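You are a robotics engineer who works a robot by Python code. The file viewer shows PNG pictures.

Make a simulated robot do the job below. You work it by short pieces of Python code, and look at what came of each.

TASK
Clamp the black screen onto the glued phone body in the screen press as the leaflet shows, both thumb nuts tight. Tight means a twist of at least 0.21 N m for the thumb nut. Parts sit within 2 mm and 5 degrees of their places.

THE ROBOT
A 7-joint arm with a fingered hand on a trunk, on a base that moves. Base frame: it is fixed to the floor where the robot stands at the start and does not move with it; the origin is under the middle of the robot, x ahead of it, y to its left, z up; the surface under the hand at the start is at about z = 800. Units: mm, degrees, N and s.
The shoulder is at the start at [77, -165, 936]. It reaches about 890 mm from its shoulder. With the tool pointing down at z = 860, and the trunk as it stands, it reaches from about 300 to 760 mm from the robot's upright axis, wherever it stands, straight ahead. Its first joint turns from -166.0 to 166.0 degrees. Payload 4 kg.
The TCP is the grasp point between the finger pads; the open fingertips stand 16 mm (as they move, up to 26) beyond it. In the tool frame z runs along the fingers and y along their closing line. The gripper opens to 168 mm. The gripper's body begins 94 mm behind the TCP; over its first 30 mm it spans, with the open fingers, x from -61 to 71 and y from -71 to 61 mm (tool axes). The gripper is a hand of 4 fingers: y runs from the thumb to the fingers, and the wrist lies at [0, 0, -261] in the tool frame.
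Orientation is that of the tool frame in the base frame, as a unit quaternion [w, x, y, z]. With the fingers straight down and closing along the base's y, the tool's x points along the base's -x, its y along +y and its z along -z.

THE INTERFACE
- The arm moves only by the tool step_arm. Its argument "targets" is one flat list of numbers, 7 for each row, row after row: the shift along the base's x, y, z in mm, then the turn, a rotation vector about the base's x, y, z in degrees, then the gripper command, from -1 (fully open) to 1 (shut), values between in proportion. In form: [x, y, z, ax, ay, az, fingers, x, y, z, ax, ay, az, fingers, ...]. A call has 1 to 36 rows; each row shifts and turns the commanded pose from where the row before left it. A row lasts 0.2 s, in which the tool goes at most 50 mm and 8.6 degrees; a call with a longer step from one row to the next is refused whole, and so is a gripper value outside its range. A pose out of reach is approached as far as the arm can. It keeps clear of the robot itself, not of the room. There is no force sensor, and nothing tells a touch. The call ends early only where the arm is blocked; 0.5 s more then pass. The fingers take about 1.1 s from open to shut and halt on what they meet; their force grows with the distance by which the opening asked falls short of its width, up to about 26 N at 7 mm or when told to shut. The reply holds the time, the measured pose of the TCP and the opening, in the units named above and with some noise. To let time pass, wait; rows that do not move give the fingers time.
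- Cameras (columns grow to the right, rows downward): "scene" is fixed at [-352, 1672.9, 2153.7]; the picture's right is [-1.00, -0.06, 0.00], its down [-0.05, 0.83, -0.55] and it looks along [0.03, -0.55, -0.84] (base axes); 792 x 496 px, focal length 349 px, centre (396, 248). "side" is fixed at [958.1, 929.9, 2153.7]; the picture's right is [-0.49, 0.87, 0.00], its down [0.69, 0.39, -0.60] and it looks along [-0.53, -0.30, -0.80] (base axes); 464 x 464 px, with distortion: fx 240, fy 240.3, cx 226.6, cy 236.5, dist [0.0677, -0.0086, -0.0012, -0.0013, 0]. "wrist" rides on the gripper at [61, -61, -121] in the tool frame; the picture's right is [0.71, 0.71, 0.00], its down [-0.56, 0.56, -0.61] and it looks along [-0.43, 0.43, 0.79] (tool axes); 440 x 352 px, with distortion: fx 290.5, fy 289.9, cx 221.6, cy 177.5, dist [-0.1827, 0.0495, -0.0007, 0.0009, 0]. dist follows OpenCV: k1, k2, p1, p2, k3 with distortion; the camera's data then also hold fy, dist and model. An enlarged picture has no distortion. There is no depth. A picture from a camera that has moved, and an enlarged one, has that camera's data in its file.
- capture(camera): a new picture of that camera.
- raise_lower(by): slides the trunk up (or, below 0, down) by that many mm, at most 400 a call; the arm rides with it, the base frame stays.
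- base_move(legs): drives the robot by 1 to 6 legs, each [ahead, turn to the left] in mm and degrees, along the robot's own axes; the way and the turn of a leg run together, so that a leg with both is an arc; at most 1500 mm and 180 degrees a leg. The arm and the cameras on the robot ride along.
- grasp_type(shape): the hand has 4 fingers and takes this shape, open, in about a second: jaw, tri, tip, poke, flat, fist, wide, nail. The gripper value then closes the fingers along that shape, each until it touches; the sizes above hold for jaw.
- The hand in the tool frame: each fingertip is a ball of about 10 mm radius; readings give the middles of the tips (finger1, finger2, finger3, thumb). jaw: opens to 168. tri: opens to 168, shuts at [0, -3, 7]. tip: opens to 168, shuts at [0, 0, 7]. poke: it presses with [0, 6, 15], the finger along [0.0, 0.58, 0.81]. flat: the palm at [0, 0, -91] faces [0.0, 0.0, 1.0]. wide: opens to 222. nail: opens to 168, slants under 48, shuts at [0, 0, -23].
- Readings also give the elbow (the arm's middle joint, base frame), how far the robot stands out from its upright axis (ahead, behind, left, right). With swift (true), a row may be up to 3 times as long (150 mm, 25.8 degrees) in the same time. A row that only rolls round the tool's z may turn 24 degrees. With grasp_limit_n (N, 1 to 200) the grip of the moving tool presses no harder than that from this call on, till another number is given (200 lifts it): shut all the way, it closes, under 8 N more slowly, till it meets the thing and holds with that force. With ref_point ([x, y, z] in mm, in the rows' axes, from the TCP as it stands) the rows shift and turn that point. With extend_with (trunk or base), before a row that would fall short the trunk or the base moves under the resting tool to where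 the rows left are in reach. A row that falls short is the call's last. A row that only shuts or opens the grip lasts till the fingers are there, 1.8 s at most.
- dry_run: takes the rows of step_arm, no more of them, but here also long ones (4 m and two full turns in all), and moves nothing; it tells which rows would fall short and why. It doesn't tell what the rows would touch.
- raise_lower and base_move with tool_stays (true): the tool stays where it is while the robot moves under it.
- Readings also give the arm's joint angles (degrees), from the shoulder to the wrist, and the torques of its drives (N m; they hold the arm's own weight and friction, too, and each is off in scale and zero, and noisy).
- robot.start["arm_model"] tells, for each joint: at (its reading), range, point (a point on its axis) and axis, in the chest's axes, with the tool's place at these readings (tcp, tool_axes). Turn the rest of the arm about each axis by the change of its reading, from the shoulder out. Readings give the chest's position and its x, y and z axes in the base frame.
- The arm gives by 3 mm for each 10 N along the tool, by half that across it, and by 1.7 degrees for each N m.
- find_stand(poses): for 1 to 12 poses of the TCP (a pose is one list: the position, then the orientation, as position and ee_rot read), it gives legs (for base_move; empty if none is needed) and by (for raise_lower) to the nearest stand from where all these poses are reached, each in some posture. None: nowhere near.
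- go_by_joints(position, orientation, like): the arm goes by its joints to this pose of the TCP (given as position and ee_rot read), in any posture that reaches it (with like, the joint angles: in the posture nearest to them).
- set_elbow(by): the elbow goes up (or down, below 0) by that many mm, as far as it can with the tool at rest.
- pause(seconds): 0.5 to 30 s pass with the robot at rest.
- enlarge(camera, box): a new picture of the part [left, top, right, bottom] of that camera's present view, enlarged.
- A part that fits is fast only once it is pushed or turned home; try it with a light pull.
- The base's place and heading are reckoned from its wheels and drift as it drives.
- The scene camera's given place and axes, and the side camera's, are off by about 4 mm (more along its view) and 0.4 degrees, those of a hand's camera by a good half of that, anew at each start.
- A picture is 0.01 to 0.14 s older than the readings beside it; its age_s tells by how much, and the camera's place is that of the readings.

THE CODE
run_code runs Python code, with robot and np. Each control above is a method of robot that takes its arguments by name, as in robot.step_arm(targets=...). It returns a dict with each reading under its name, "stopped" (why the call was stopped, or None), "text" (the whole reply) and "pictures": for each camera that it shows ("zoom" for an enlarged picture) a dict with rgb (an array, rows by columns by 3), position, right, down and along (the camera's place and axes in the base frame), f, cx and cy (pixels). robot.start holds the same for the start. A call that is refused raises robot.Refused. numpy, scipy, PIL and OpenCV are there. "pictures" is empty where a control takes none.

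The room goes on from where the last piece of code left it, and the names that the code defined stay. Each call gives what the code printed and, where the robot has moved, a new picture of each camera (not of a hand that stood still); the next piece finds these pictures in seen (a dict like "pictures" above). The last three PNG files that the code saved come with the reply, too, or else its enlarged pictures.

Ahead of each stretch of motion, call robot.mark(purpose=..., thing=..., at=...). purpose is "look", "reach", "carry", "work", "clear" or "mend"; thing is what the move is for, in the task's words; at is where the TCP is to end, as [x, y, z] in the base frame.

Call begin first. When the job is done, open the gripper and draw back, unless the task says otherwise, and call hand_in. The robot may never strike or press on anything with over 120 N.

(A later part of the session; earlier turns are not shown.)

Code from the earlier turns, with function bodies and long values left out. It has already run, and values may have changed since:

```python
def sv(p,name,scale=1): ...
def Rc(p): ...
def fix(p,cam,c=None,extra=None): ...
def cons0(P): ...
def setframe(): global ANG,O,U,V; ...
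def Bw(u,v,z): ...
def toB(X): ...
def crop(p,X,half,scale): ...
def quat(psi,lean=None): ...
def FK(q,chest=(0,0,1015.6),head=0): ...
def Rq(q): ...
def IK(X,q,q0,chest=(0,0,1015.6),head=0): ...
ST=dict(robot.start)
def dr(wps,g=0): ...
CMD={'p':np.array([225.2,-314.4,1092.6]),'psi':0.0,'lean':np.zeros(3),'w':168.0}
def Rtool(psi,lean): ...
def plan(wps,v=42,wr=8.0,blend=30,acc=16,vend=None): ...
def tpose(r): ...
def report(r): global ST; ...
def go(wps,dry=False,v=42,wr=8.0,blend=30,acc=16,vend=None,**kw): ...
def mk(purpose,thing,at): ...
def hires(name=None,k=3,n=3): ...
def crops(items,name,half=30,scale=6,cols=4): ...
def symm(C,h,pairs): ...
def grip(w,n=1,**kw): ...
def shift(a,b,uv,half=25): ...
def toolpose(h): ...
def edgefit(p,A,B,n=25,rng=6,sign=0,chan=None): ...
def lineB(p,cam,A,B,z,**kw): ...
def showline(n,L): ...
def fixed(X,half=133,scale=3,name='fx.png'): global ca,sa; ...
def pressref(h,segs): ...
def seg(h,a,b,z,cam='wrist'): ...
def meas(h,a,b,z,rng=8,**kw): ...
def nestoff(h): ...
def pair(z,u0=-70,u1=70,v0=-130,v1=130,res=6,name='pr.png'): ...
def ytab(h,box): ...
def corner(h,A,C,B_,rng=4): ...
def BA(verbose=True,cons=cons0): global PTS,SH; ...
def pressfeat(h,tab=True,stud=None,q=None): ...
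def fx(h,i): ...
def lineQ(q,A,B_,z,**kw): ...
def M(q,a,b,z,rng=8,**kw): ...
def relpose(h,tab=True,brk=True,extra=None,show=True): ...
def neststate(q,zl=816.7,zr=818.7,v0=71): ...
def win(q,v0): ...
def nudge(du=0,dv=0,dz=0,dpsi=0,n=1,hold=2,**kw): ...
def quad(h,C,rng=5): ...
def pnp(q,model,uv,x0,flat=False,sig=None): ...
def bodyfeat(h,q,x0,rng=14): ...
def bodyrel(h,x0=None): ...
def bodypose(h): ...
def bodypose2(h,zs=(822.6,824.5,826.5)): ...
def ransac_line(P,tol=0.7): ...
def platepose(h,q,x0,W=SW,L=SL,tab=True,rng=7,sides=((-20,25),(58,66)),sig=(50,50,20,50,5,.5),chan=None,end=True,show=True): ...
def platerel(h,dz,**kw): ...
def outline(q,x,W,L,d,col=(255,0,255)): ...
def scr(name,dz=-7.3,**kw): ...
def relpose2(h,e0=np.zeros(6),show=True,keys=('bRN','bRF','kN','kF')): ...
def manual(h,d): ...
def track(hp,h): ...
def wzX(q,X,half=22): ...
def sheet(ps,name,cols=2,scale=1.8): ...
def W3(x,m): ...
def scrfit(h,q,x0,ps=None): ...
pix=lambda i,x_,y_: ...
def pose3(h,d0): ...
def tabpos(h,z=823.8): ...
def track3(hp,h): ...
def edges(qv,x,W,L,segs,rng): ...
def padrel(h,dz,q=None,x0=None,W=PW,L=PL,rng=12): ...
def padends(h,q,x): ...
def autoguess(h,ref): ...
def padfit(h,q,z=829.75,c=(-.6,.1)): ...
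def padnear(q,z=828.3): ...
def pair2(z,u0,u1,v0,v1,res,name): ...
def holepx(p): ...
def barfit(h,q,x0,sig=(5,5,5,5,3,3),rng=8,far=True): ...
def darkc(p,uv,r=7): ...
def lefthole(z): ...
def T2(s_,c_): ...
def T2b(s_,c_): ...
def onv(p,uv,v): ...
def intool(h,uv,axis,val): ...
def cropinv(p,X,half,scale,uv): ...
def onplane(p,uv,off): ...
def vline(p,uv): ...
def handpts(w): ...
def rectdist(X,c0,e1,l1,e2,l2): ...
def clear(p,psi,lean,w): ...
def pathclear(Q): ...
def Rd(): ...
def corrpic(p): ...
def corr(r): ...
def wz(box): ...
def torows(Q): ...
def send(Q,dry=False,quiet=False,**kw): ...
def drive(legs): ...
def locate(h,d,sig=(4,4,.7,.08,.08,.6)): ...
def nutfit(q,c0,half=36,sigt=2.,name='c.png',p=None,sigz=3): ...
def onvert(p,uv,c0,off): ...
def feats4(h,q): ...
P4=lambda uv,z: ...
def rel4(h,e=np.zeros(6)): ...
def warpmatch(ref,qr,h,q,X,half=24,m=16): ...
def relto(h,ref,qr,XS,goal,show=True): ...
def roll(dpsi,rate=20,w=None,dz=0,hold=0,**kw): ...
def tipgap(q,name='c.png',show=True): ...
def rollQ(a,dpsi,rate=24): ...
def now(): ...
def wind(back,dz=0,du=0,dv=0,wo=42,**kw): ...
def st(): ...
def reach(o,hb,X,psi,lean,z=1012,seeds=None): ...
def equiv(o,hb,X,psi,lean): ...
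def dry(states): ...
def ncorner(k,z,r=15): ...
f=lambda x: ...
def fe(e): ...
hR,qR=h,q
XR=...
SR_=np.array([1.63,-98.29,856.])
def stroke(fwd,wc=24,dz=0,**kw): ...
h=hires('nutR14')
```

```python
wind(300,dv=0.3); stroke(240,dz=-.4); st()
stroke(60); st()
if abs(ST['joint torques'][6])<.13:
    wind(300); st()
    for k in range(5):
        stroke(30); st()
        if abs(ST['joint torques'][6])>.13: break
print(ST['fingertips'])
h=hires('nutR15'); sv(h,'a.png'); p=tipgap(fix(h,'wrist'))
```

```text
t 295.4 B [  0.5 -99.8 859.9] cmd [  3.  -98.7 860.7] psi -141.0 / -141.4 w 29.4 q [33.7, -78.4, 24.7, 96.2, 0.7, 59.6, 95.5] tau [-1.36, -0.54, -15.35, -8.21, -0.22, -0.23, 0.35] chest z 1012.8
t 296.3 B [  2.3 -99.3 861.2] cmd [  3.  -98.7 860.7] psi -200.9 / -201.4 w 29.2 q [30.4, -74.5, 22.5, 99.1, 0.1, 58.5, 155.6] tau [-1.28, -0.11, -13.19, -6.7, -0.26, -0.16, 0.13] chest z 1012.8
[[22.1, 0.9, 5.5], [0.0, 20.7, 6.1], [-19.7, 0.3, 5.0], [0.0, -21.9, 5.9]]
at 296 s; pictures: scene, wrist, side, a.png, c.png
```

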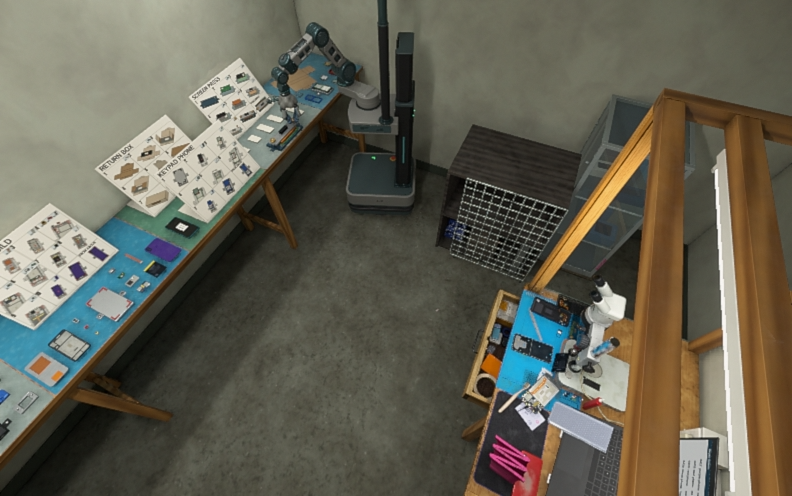

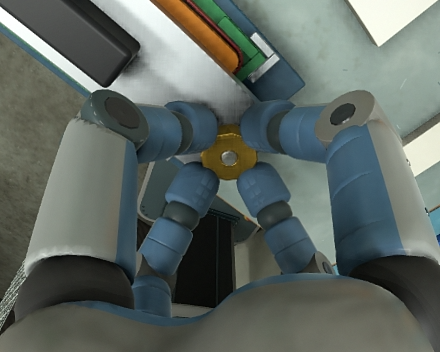

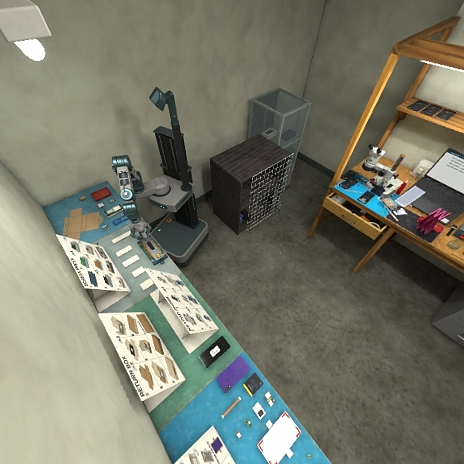

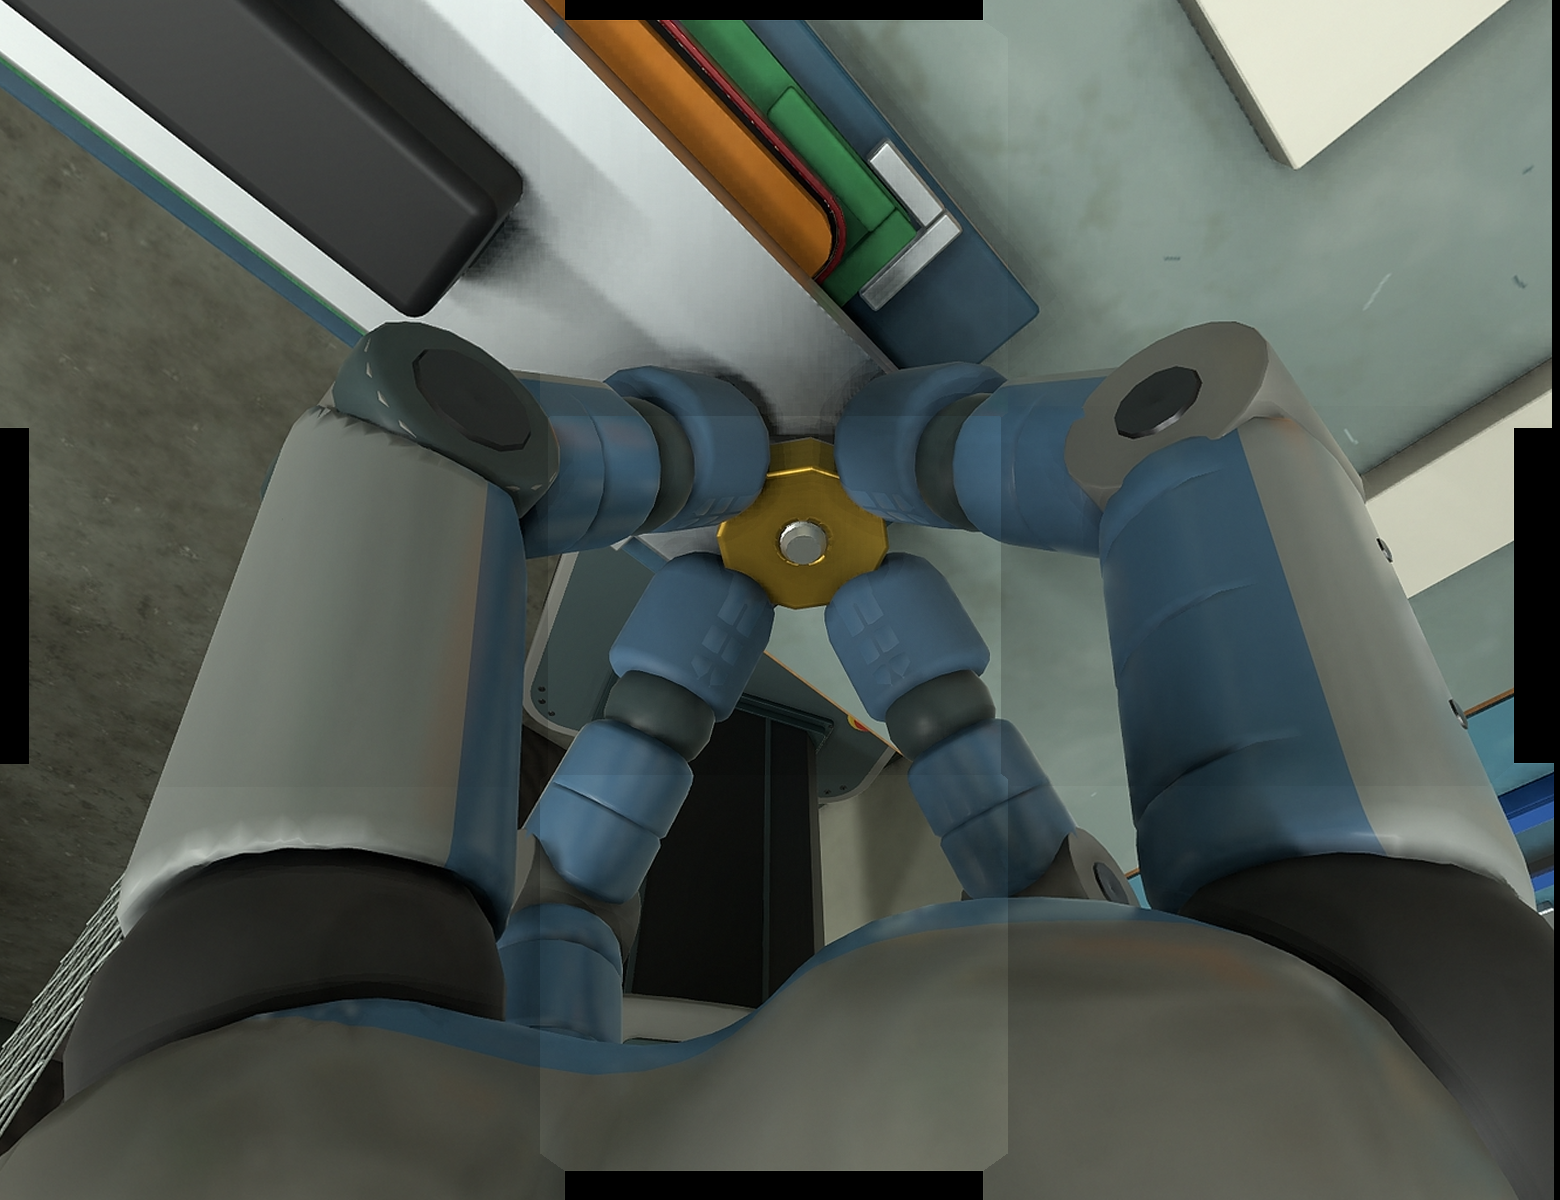

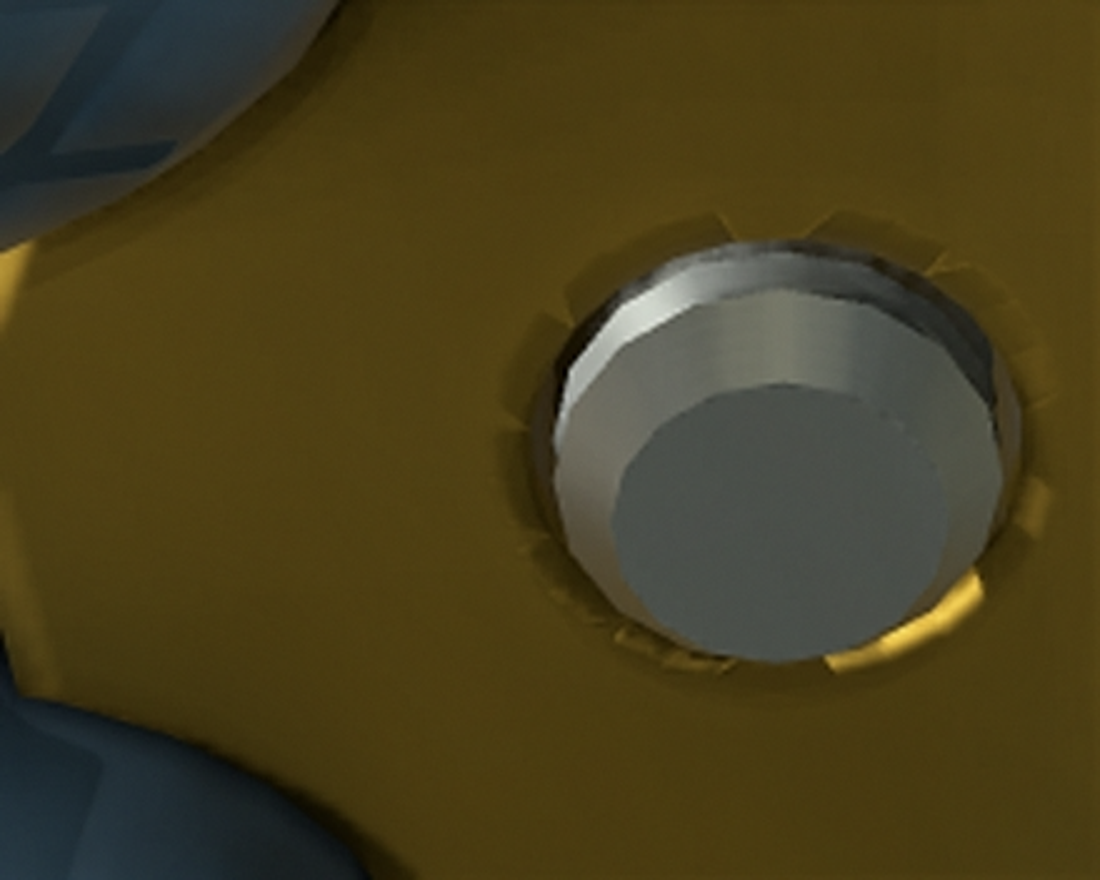

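```python
def tq(n=4):
    a=[robot.pause(seconds=.5)['joint torques'][6] for k in range(n)]; return round(float(np.mean(a)),3),a
print('rest',tq(3))
mk('work','right thumb nut',CMD['p'])
grip(20,n=1,grasp_limit_n=22,quiet=True); st(); print(ST['fingertips'])
h=hires('nutR16'); x0=nutfit(fix(h,'wrist'),toB(toolpose(h)[0])+[0,0,-5],sigz=2,name='b.png')
stroke(6,wc=20); st(); print(tq(3))
h=hires('nutR17'); x1=nutfit(fix(h,'wrist'),toB(toolpose(h)[0])+[0,0,-5],sigz=2)
```

```text
rest (0.093, [0.06, 0.12, 0.1])
t 298.9 B [  2.4 -99.5 861.1] cmd [  3.  -98.7 860.7] psi -201.4 / -201.4 w 28.8 q [30.4, -74.5, 22.5, 99.1, 0.1, 58.5, 155.9] tau [-0.48, -0.31, -14.45, -7.46, -0.05, -0.36, 0.03] chest z 1012.8
[[20.6, 0.7, 6.3], [0.4, 20.1, 5.9], [-19.7, 0.3, 5.0], [0.0, -21.9, 5.9]]
nut top [  2.37 -99.64 852.7 ] corner at 10.9 axis tilt u,v [-1.6 -1.3] n 46 rms 0.55
t 299.6 B [  2.4 -99.4 861.2] cmd [  3.  -98.7 860.7] psi -206.8 / -207.4 w 28.6 q [30.0, -74.1, 22.3, 99.3, 0.2, 58.5, 161.3] tau [-1.08, -0.52, -15.24, -8.56, 0.0, -0.6, 0.19] chest z 1012.7
(0.24, [0.23, 0.25, 0.24])
nut top [  1.92 -99.36 853.65] corner at 10.8 axis tilt u,v [-1.2 -1.5] n 44 rms 0.46
at 301 s; pictures: scene, wrist, side, b.png, c.png
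```

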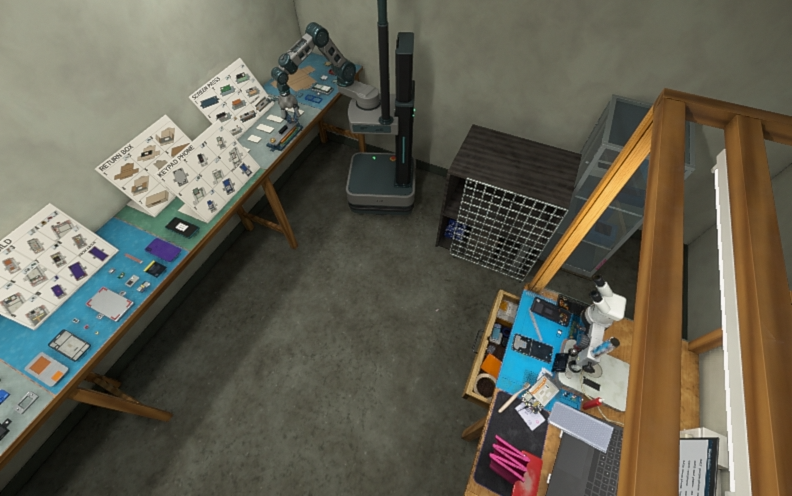

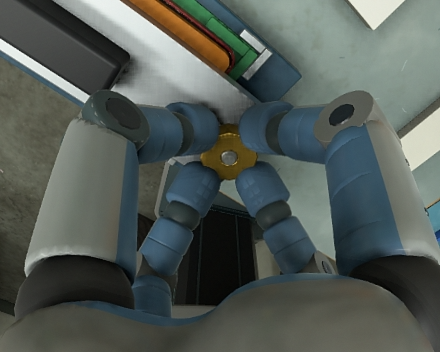

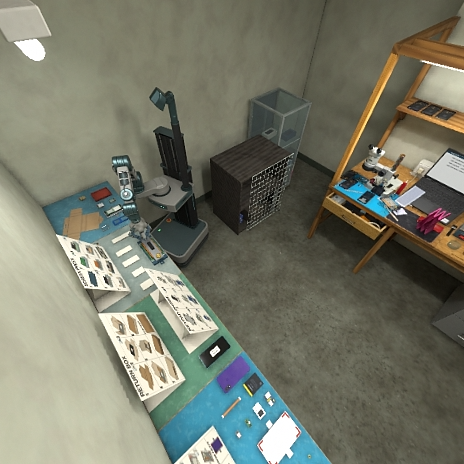

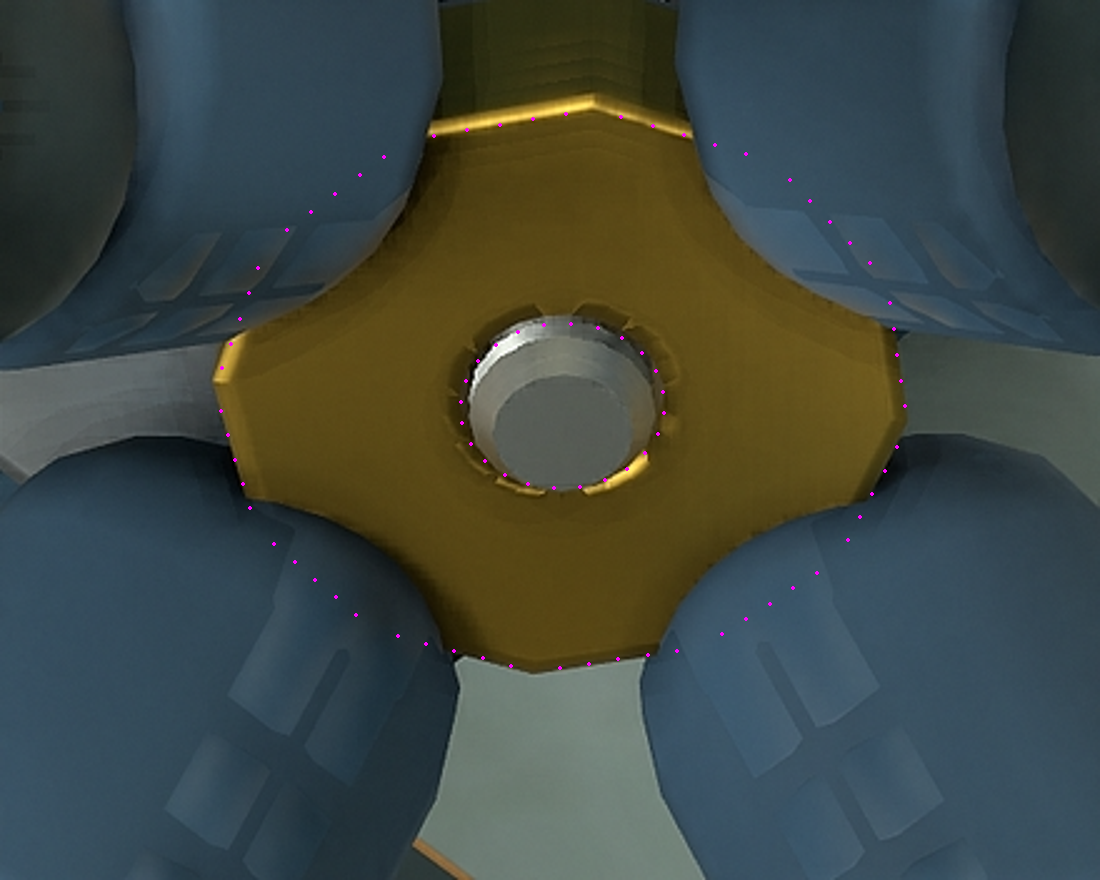

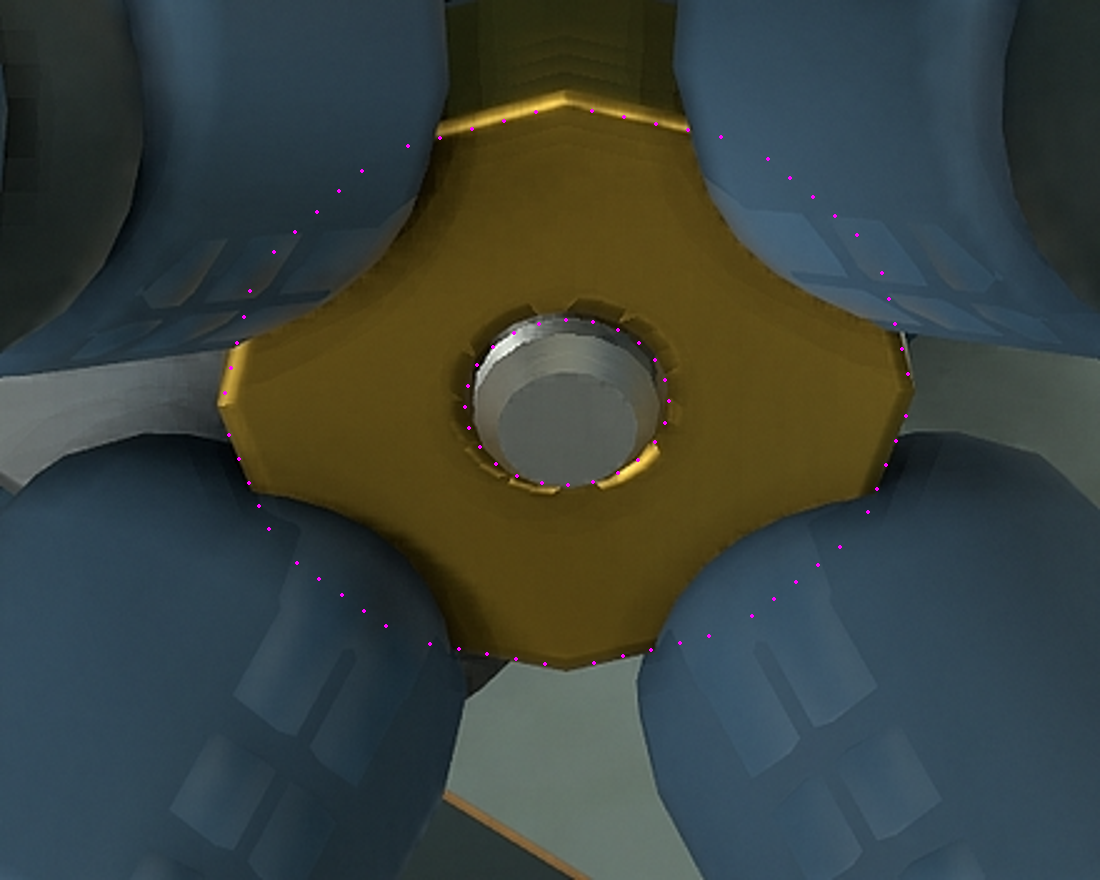

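```python
stroke(4,wc=20); st(); print(tq(4))
h=hires('nutR18'); x1=nutfit(fix(h,'wrist'),toB(toolpose(h)[0])+[0,0,-7],sigz=2)
```

```text
t 301.8 B [  2.5 -99.6 861.1] cmd [  3.  -98.7 860.7] psi -210.7 / -211.4 w 28.7 q [32.2, -76.6, 23.8, 97.2, 0.3, 59.4, 165.3] tau [0.1, 0.3, -15.4, -8.08, 0.24, -0.93, 0.32] chest z 1013.0
(0.348, [0.36, 0.35, 0.34, 0.34])
nut top [  1.82 -99.33 852.5 ] corner at 10.5 axis tilt u,v [-1.4 -1. ] n 44 rms 0.45
at 304 s; pictures: scene, wrist, side, c.png
```

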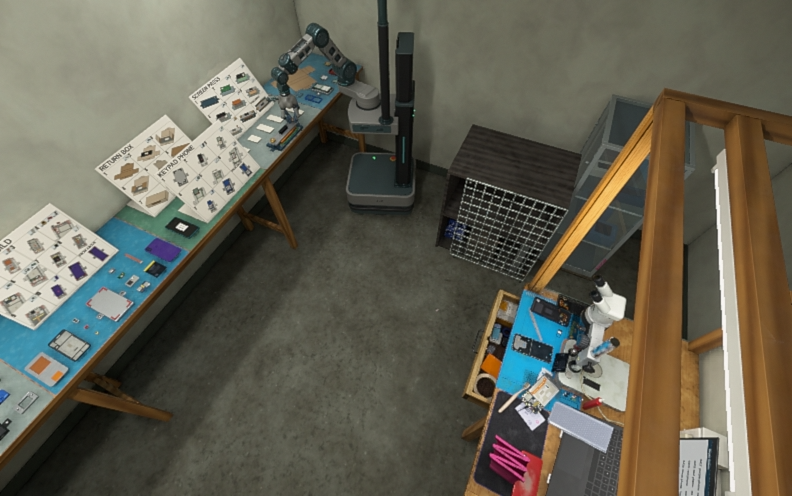

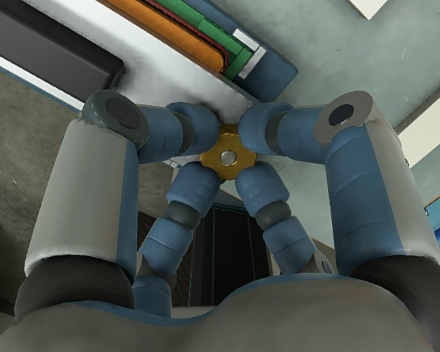

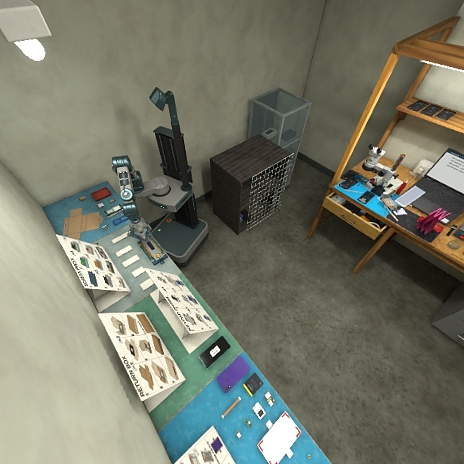

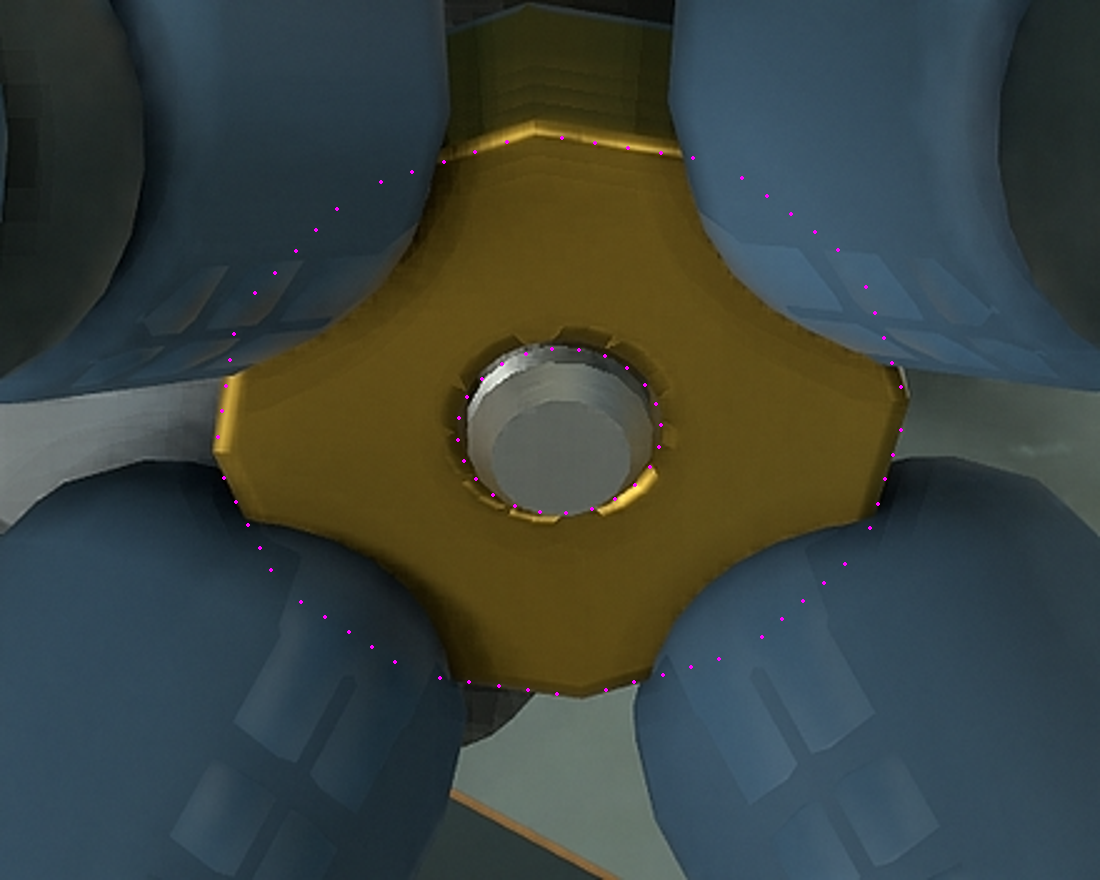

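```python
mk('clear','right thumb nut',Bw(3,-98.7,888))
a=now(); b=a.copy(); b[7]=42; CMD['w']=42
HL=Bw(2.6,99.3,886)
Q=plan([dict(p=Bw(3,-98.7,897),blend=16),dict(p=Bw(2.8,70,897),psi=-121.4,blend=20),dict(p=HL)],v=36,wr=8.3,acc=12,vend=9); print(len(Q),pathclear(Q))
print(np.array([np.r_[toB(x[:3]),x[3]] for x in Q]).round(1))
CMD['w']=20
send(np.array([a,b]),quiet=True); st()
mk('reach','left thumb nut',HL)
send(np.r_[Q,Q[-1:]])
h=hires('nutL16'); sv(h,'a.png'); q=fix(h,'wrist'); tp,Rt=toolpose(h)
x=nutfit(q,[1.5,99.3,853.2],sigz=1); print('tool',toB(tp).round(2),'nut-tool',(x[:3]-toB(tp)).round(2))
```

```text
16 {'ret': 305.6, 'press': 186.4, 'key': 96.3, 'wall': 699.0, 'back': 337.5}
[[   3.   -98.7  860.7 -211.4]
 [   3.   -98.7  872.2 -211.4]
 [   3.   -94.6  893.1 -209.2]
 [   3.   -79.6  897.  -201.2]
 [   3.   -64.6  897.  -193.2]
 [   2.9  -49.6  897.  -185.2]
 [   2.9  -34.6  897.  -177.2]
 [   2.9  -19.6  897.  -169.2]
 [   2.9   -4.6  897.  -161.2]
 [   2.9   10.4  897.  -153.2]
 [   2.9   25.5  897.  -145.2]
 [   2.8   40.5  897.  -137.2]
 [   2.8   55.8  896.9 -129.2]
 [   2.8   74.7  894.4 -122.5]
 [   2.7   91.2  889.1 -121.4]
 [   2.6   99.3  886.  -121.4]]
t 305.2 B [  1.6 -97.7 861.7] cmd [  3.  -98.7 860.7] psi -211.4 / -211.4 w 42.7 q [32.2, -76.4, 23.8, 97.1, 0.2, 59.5, 165.9] tau [0.06, -0.04, -13.37, -5.98, 0.02, 0.02, -0.04] chest z 1012.9
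t 308.9 stop None | B [  1.7 100.4 885. ] err [-0.9  1.1 -1. ] psi -121.48 / -121.4 lean [-0.16  0.04 -0.  ] w 42.6
  q [0.7, -49.1, 47.6, 52.9, 0.6, 79.7, 79.8] tau [0.21, -0.24, -17.75, -6.48, 0.11, -0.03, -0.07] chest [-105.9, -240.0, 1012.4]
  tips [[30.3, 0.2, 6.7], [-0.1, 29.7, 5.6], [-29.8, -0.1, 5.6], [0.0, -30.1, 5.8]]
nut top [  0.27 100.06 854.44] corner at 2.2 axis tilt u,v [-0.2 -0.9] n 68 rms 0.4
tool [  0.95 101.02 884.8 ] nut-tool [ -0.68  -0.96 -30.36]
at 309 s; pictures: scene, wrist, side, a.png, c.png
```

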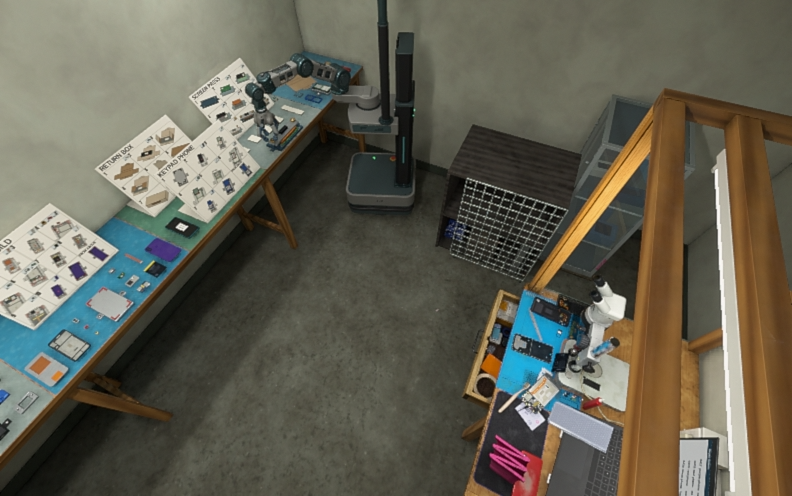

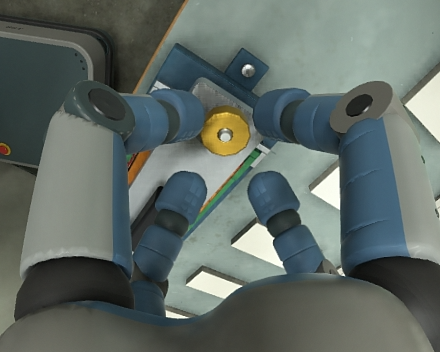

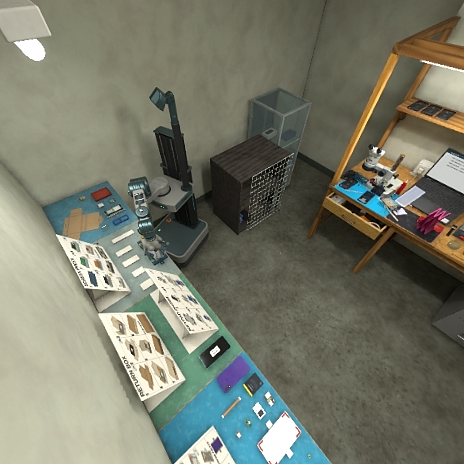

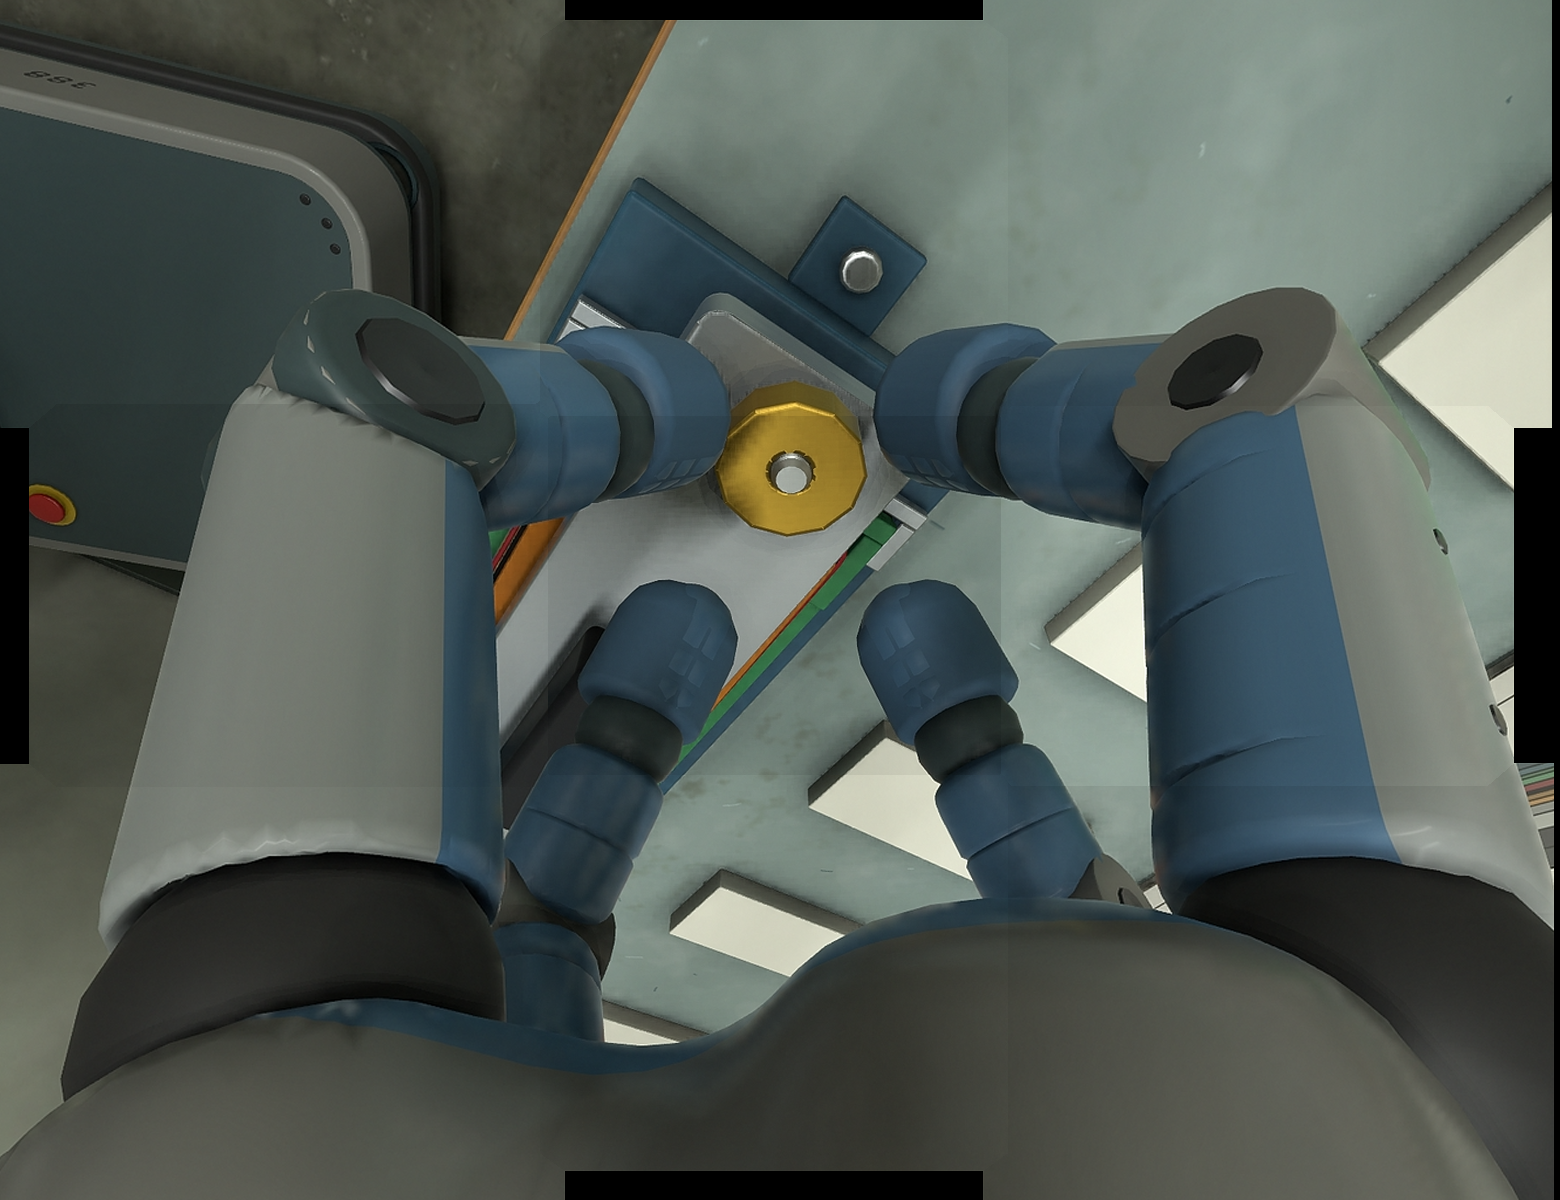

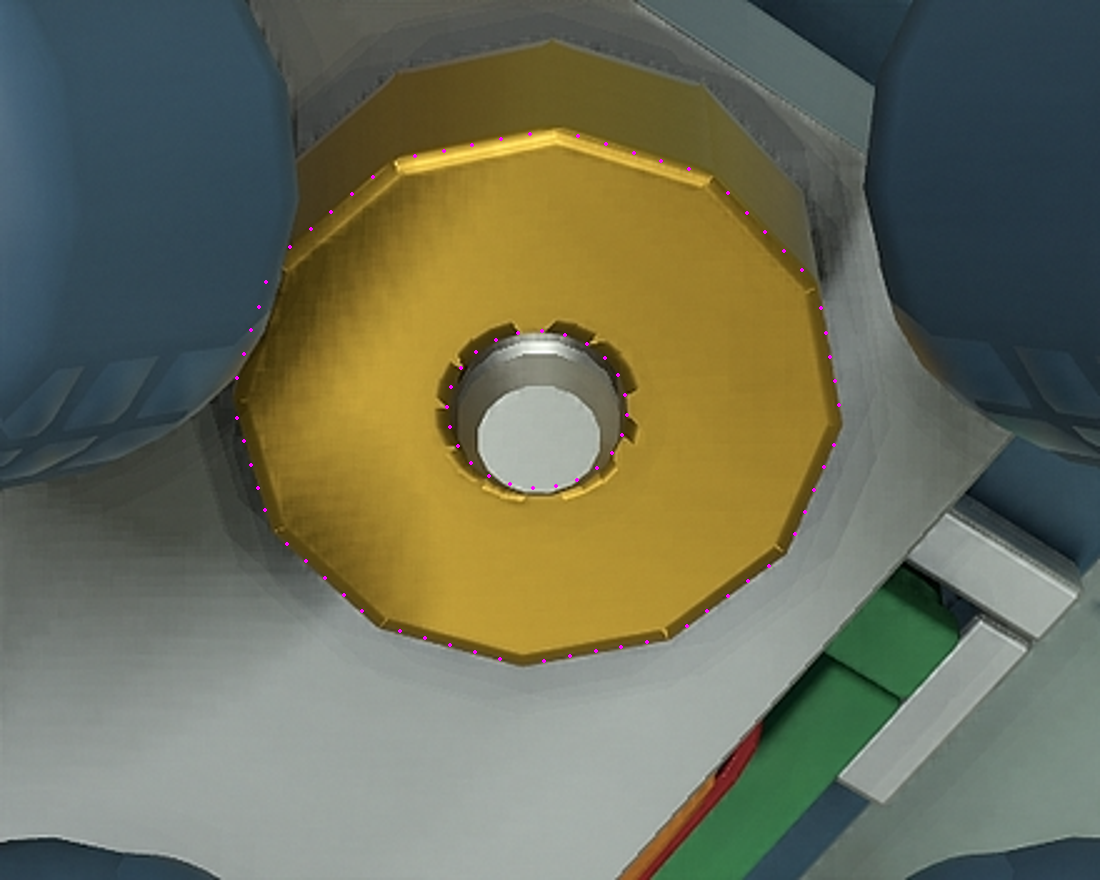

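```python
P=CMD['p']-0.5*U-1.1*V+[0,0,-24.8]
mk('reach','left thumb nut',P)
Q=plan([dict(p=P,w=40)],v=14,acc=9,vend=4); send(np.r_[Q,Q[-1:]],quiet=True); st()
h=hires('nutL17'); q=fix(h,'wrist'); tp,Rt=toolpose(h)
x=nutfit(q,toB(tp)+[0,0,-6],sigz=1.5,name='b.png'); print('tool',toB(tp).round(2),'nut-tool',(x[:3]-toB(tp)).round(2)); sv(h,'a.png')
```

```text
t 310.0 B [  1.6  98.5 860. ] cmd [  2.1  98.2 861.2] psi -121.5 / -121.4 w 39.6 q [2.1, -50.8, 48.9, 55.5, 0.5, 75.7, 80.2] tau [0.08, -0.24, -17.95, -6.44, -0.05, 0.0, 0.02] chest z 1012.4
nut top [ -0.08  99.08 852.76] corner at 2.5 axis tilt u,v [-0.3 -0.5] n 74 rms 0.39
tool [ -0.15  98.74 858.67] nut-tool [ 0.07  0.34 -5.91]
at 310 s; pictures: scene, wrist, side, b.png, a.png
```

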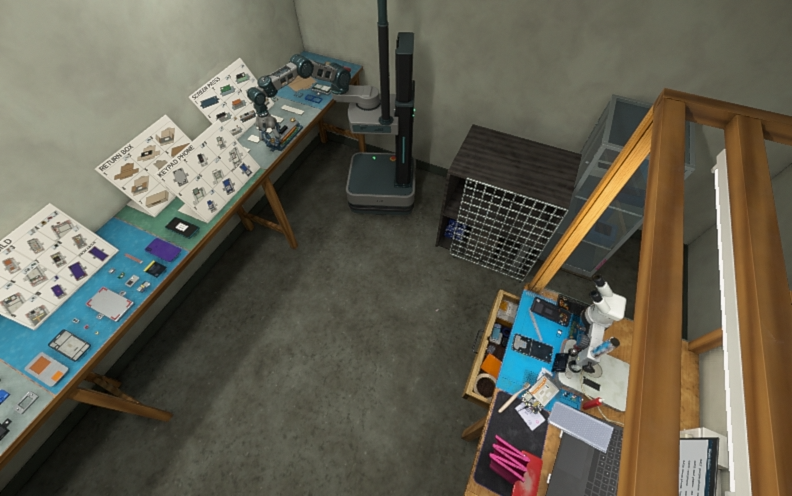

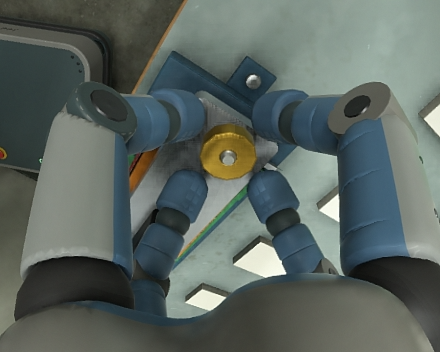

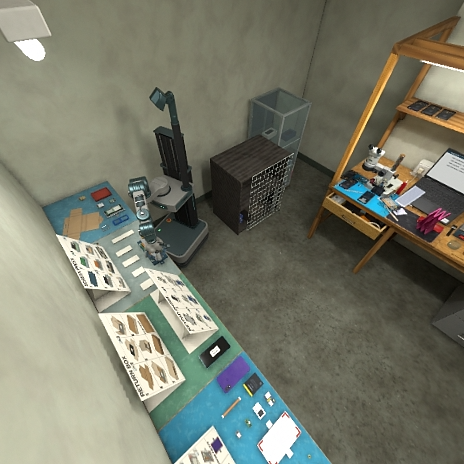

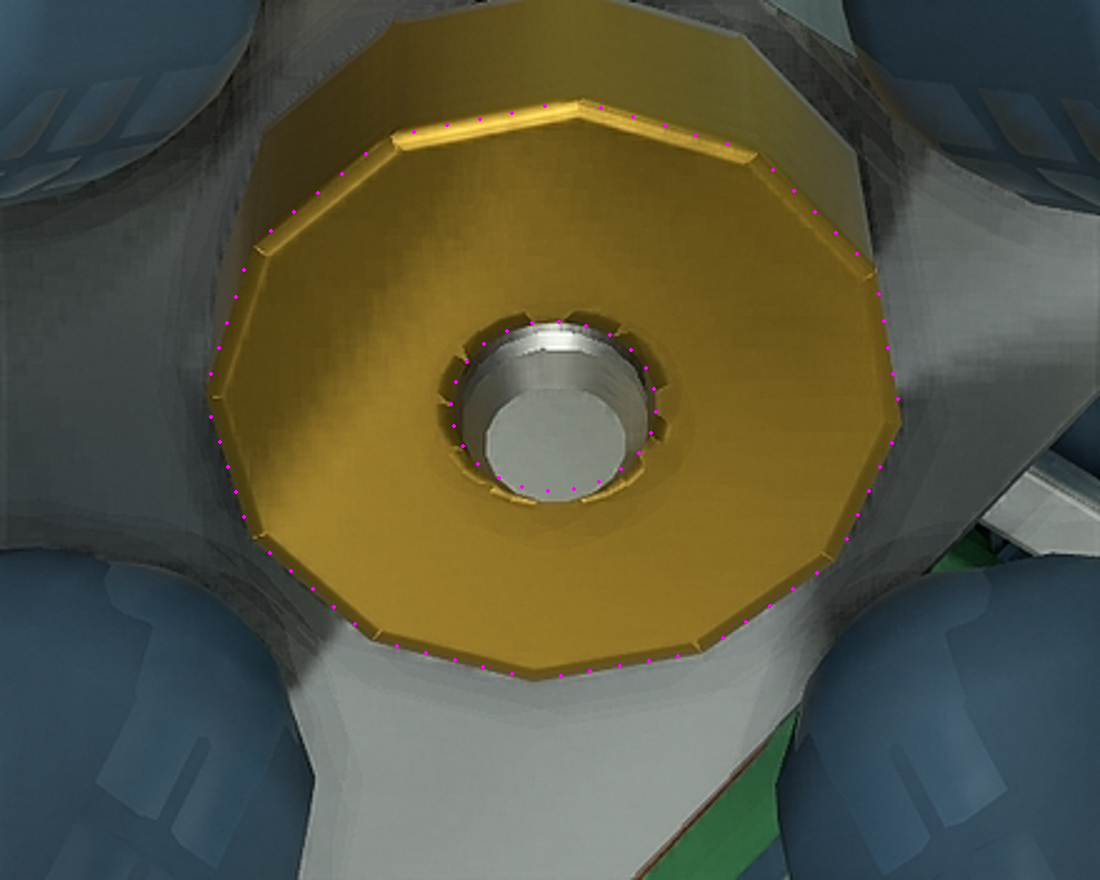

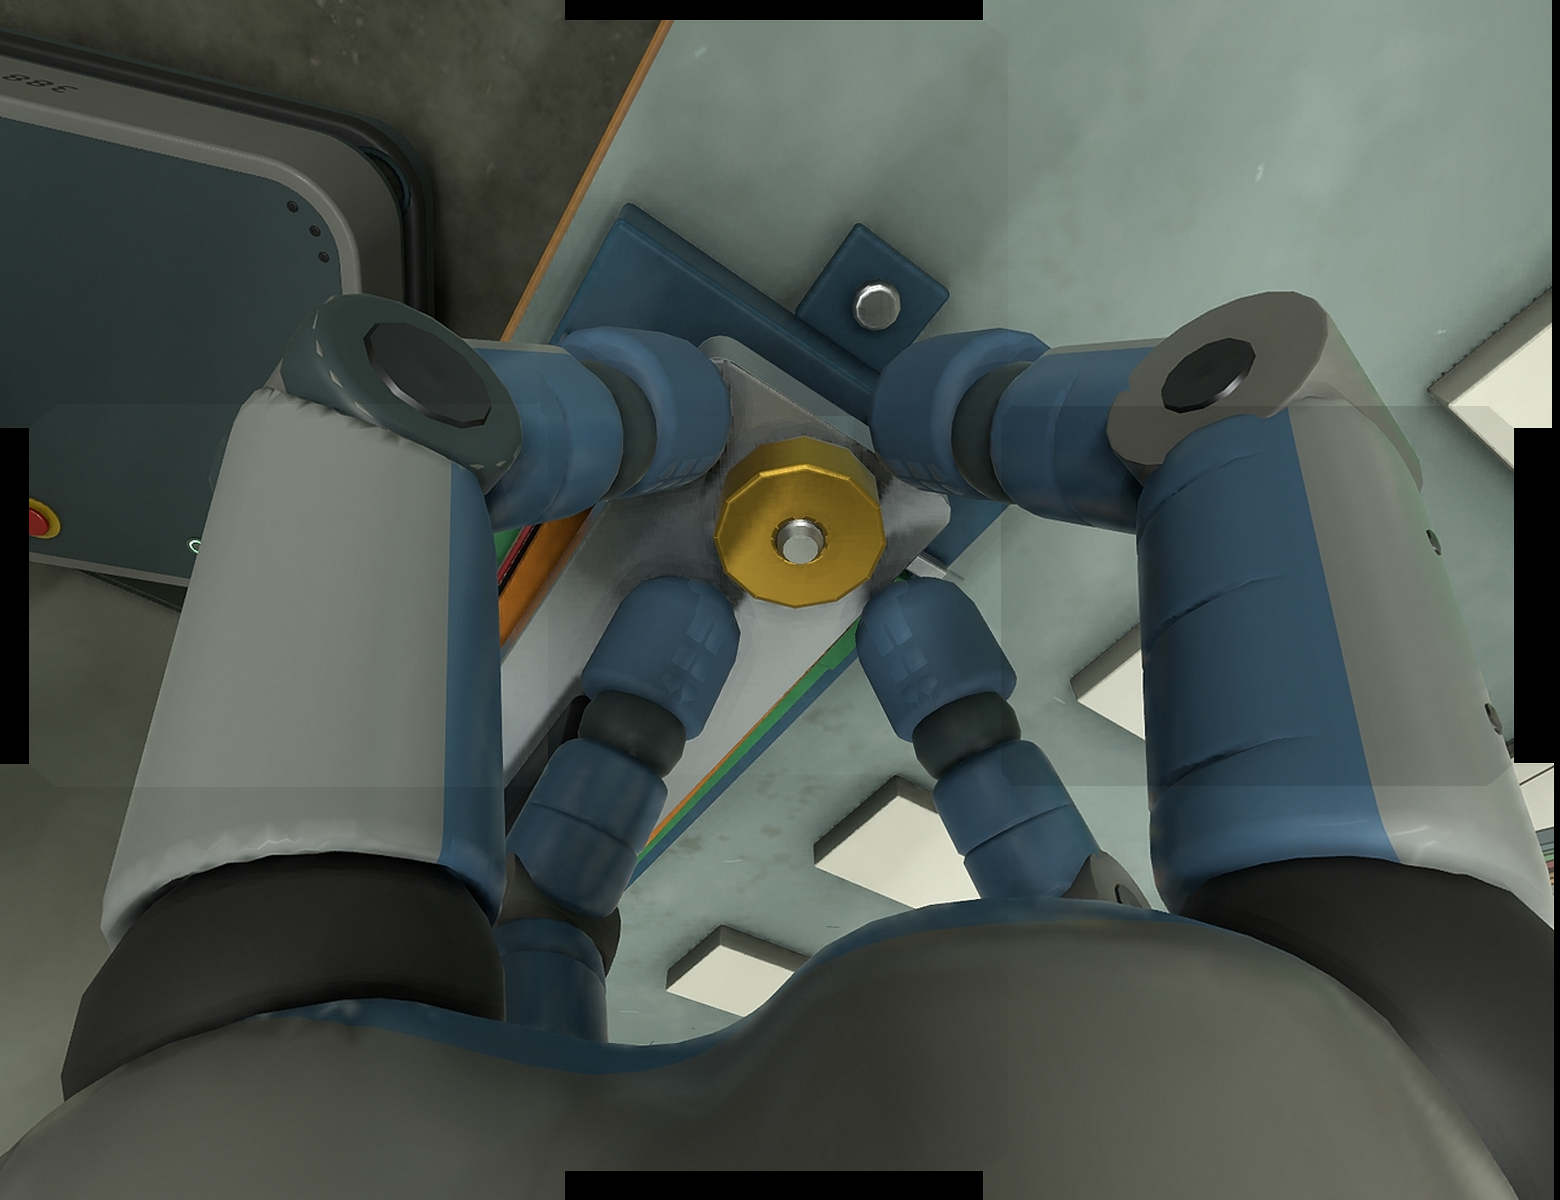

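```python
mk('work','left thumb nut',CMD['p'])
stroke(10,wc=20,grasp_limit_n=22); st(); T,_=tq(2); print(T,_)
n=0
while T<0.2 and n<6:
    stroke(10,wc=20); st(); T,_=tq(2); print(T,_); n+=1
print(ST['fingertips'])
h=hires('nutL18'); x1=nutfit(fix(h,'wrist'),toB(toolpose(h)[0])+[0,0,-6],sigz=2,name='b.png'); p=tipgap(fix(h,'wrist'))
```

```text
t 311.5 B [  0.7  99.4 859.3] cmd [  2.1  98.2 861.2] psi -130.8 / -131.4 w 28.0 q [1.7, -50.3, 48.3, 55.9, 0.4, 75.9, 89.4] tau [1.17, 1.08, -18.97, -6.93, 0.6, 0.44, 0.22] chest z 1008.5
0.265 [0.26, 0.27]
[[21.4, 0.2, 4.8], [0.2, 20.2, 3.9], [-20.1, -0.2, 5.1], [0.3, -20.3, 4.7]]
nut top [  2.96  95.78 849.57] corner at -1.9 axis tilt u,v [-2.3 -0.5] n 50 rms 0.73
at 312 s; pictures: scene, wrist, side, b.png, c.png
```

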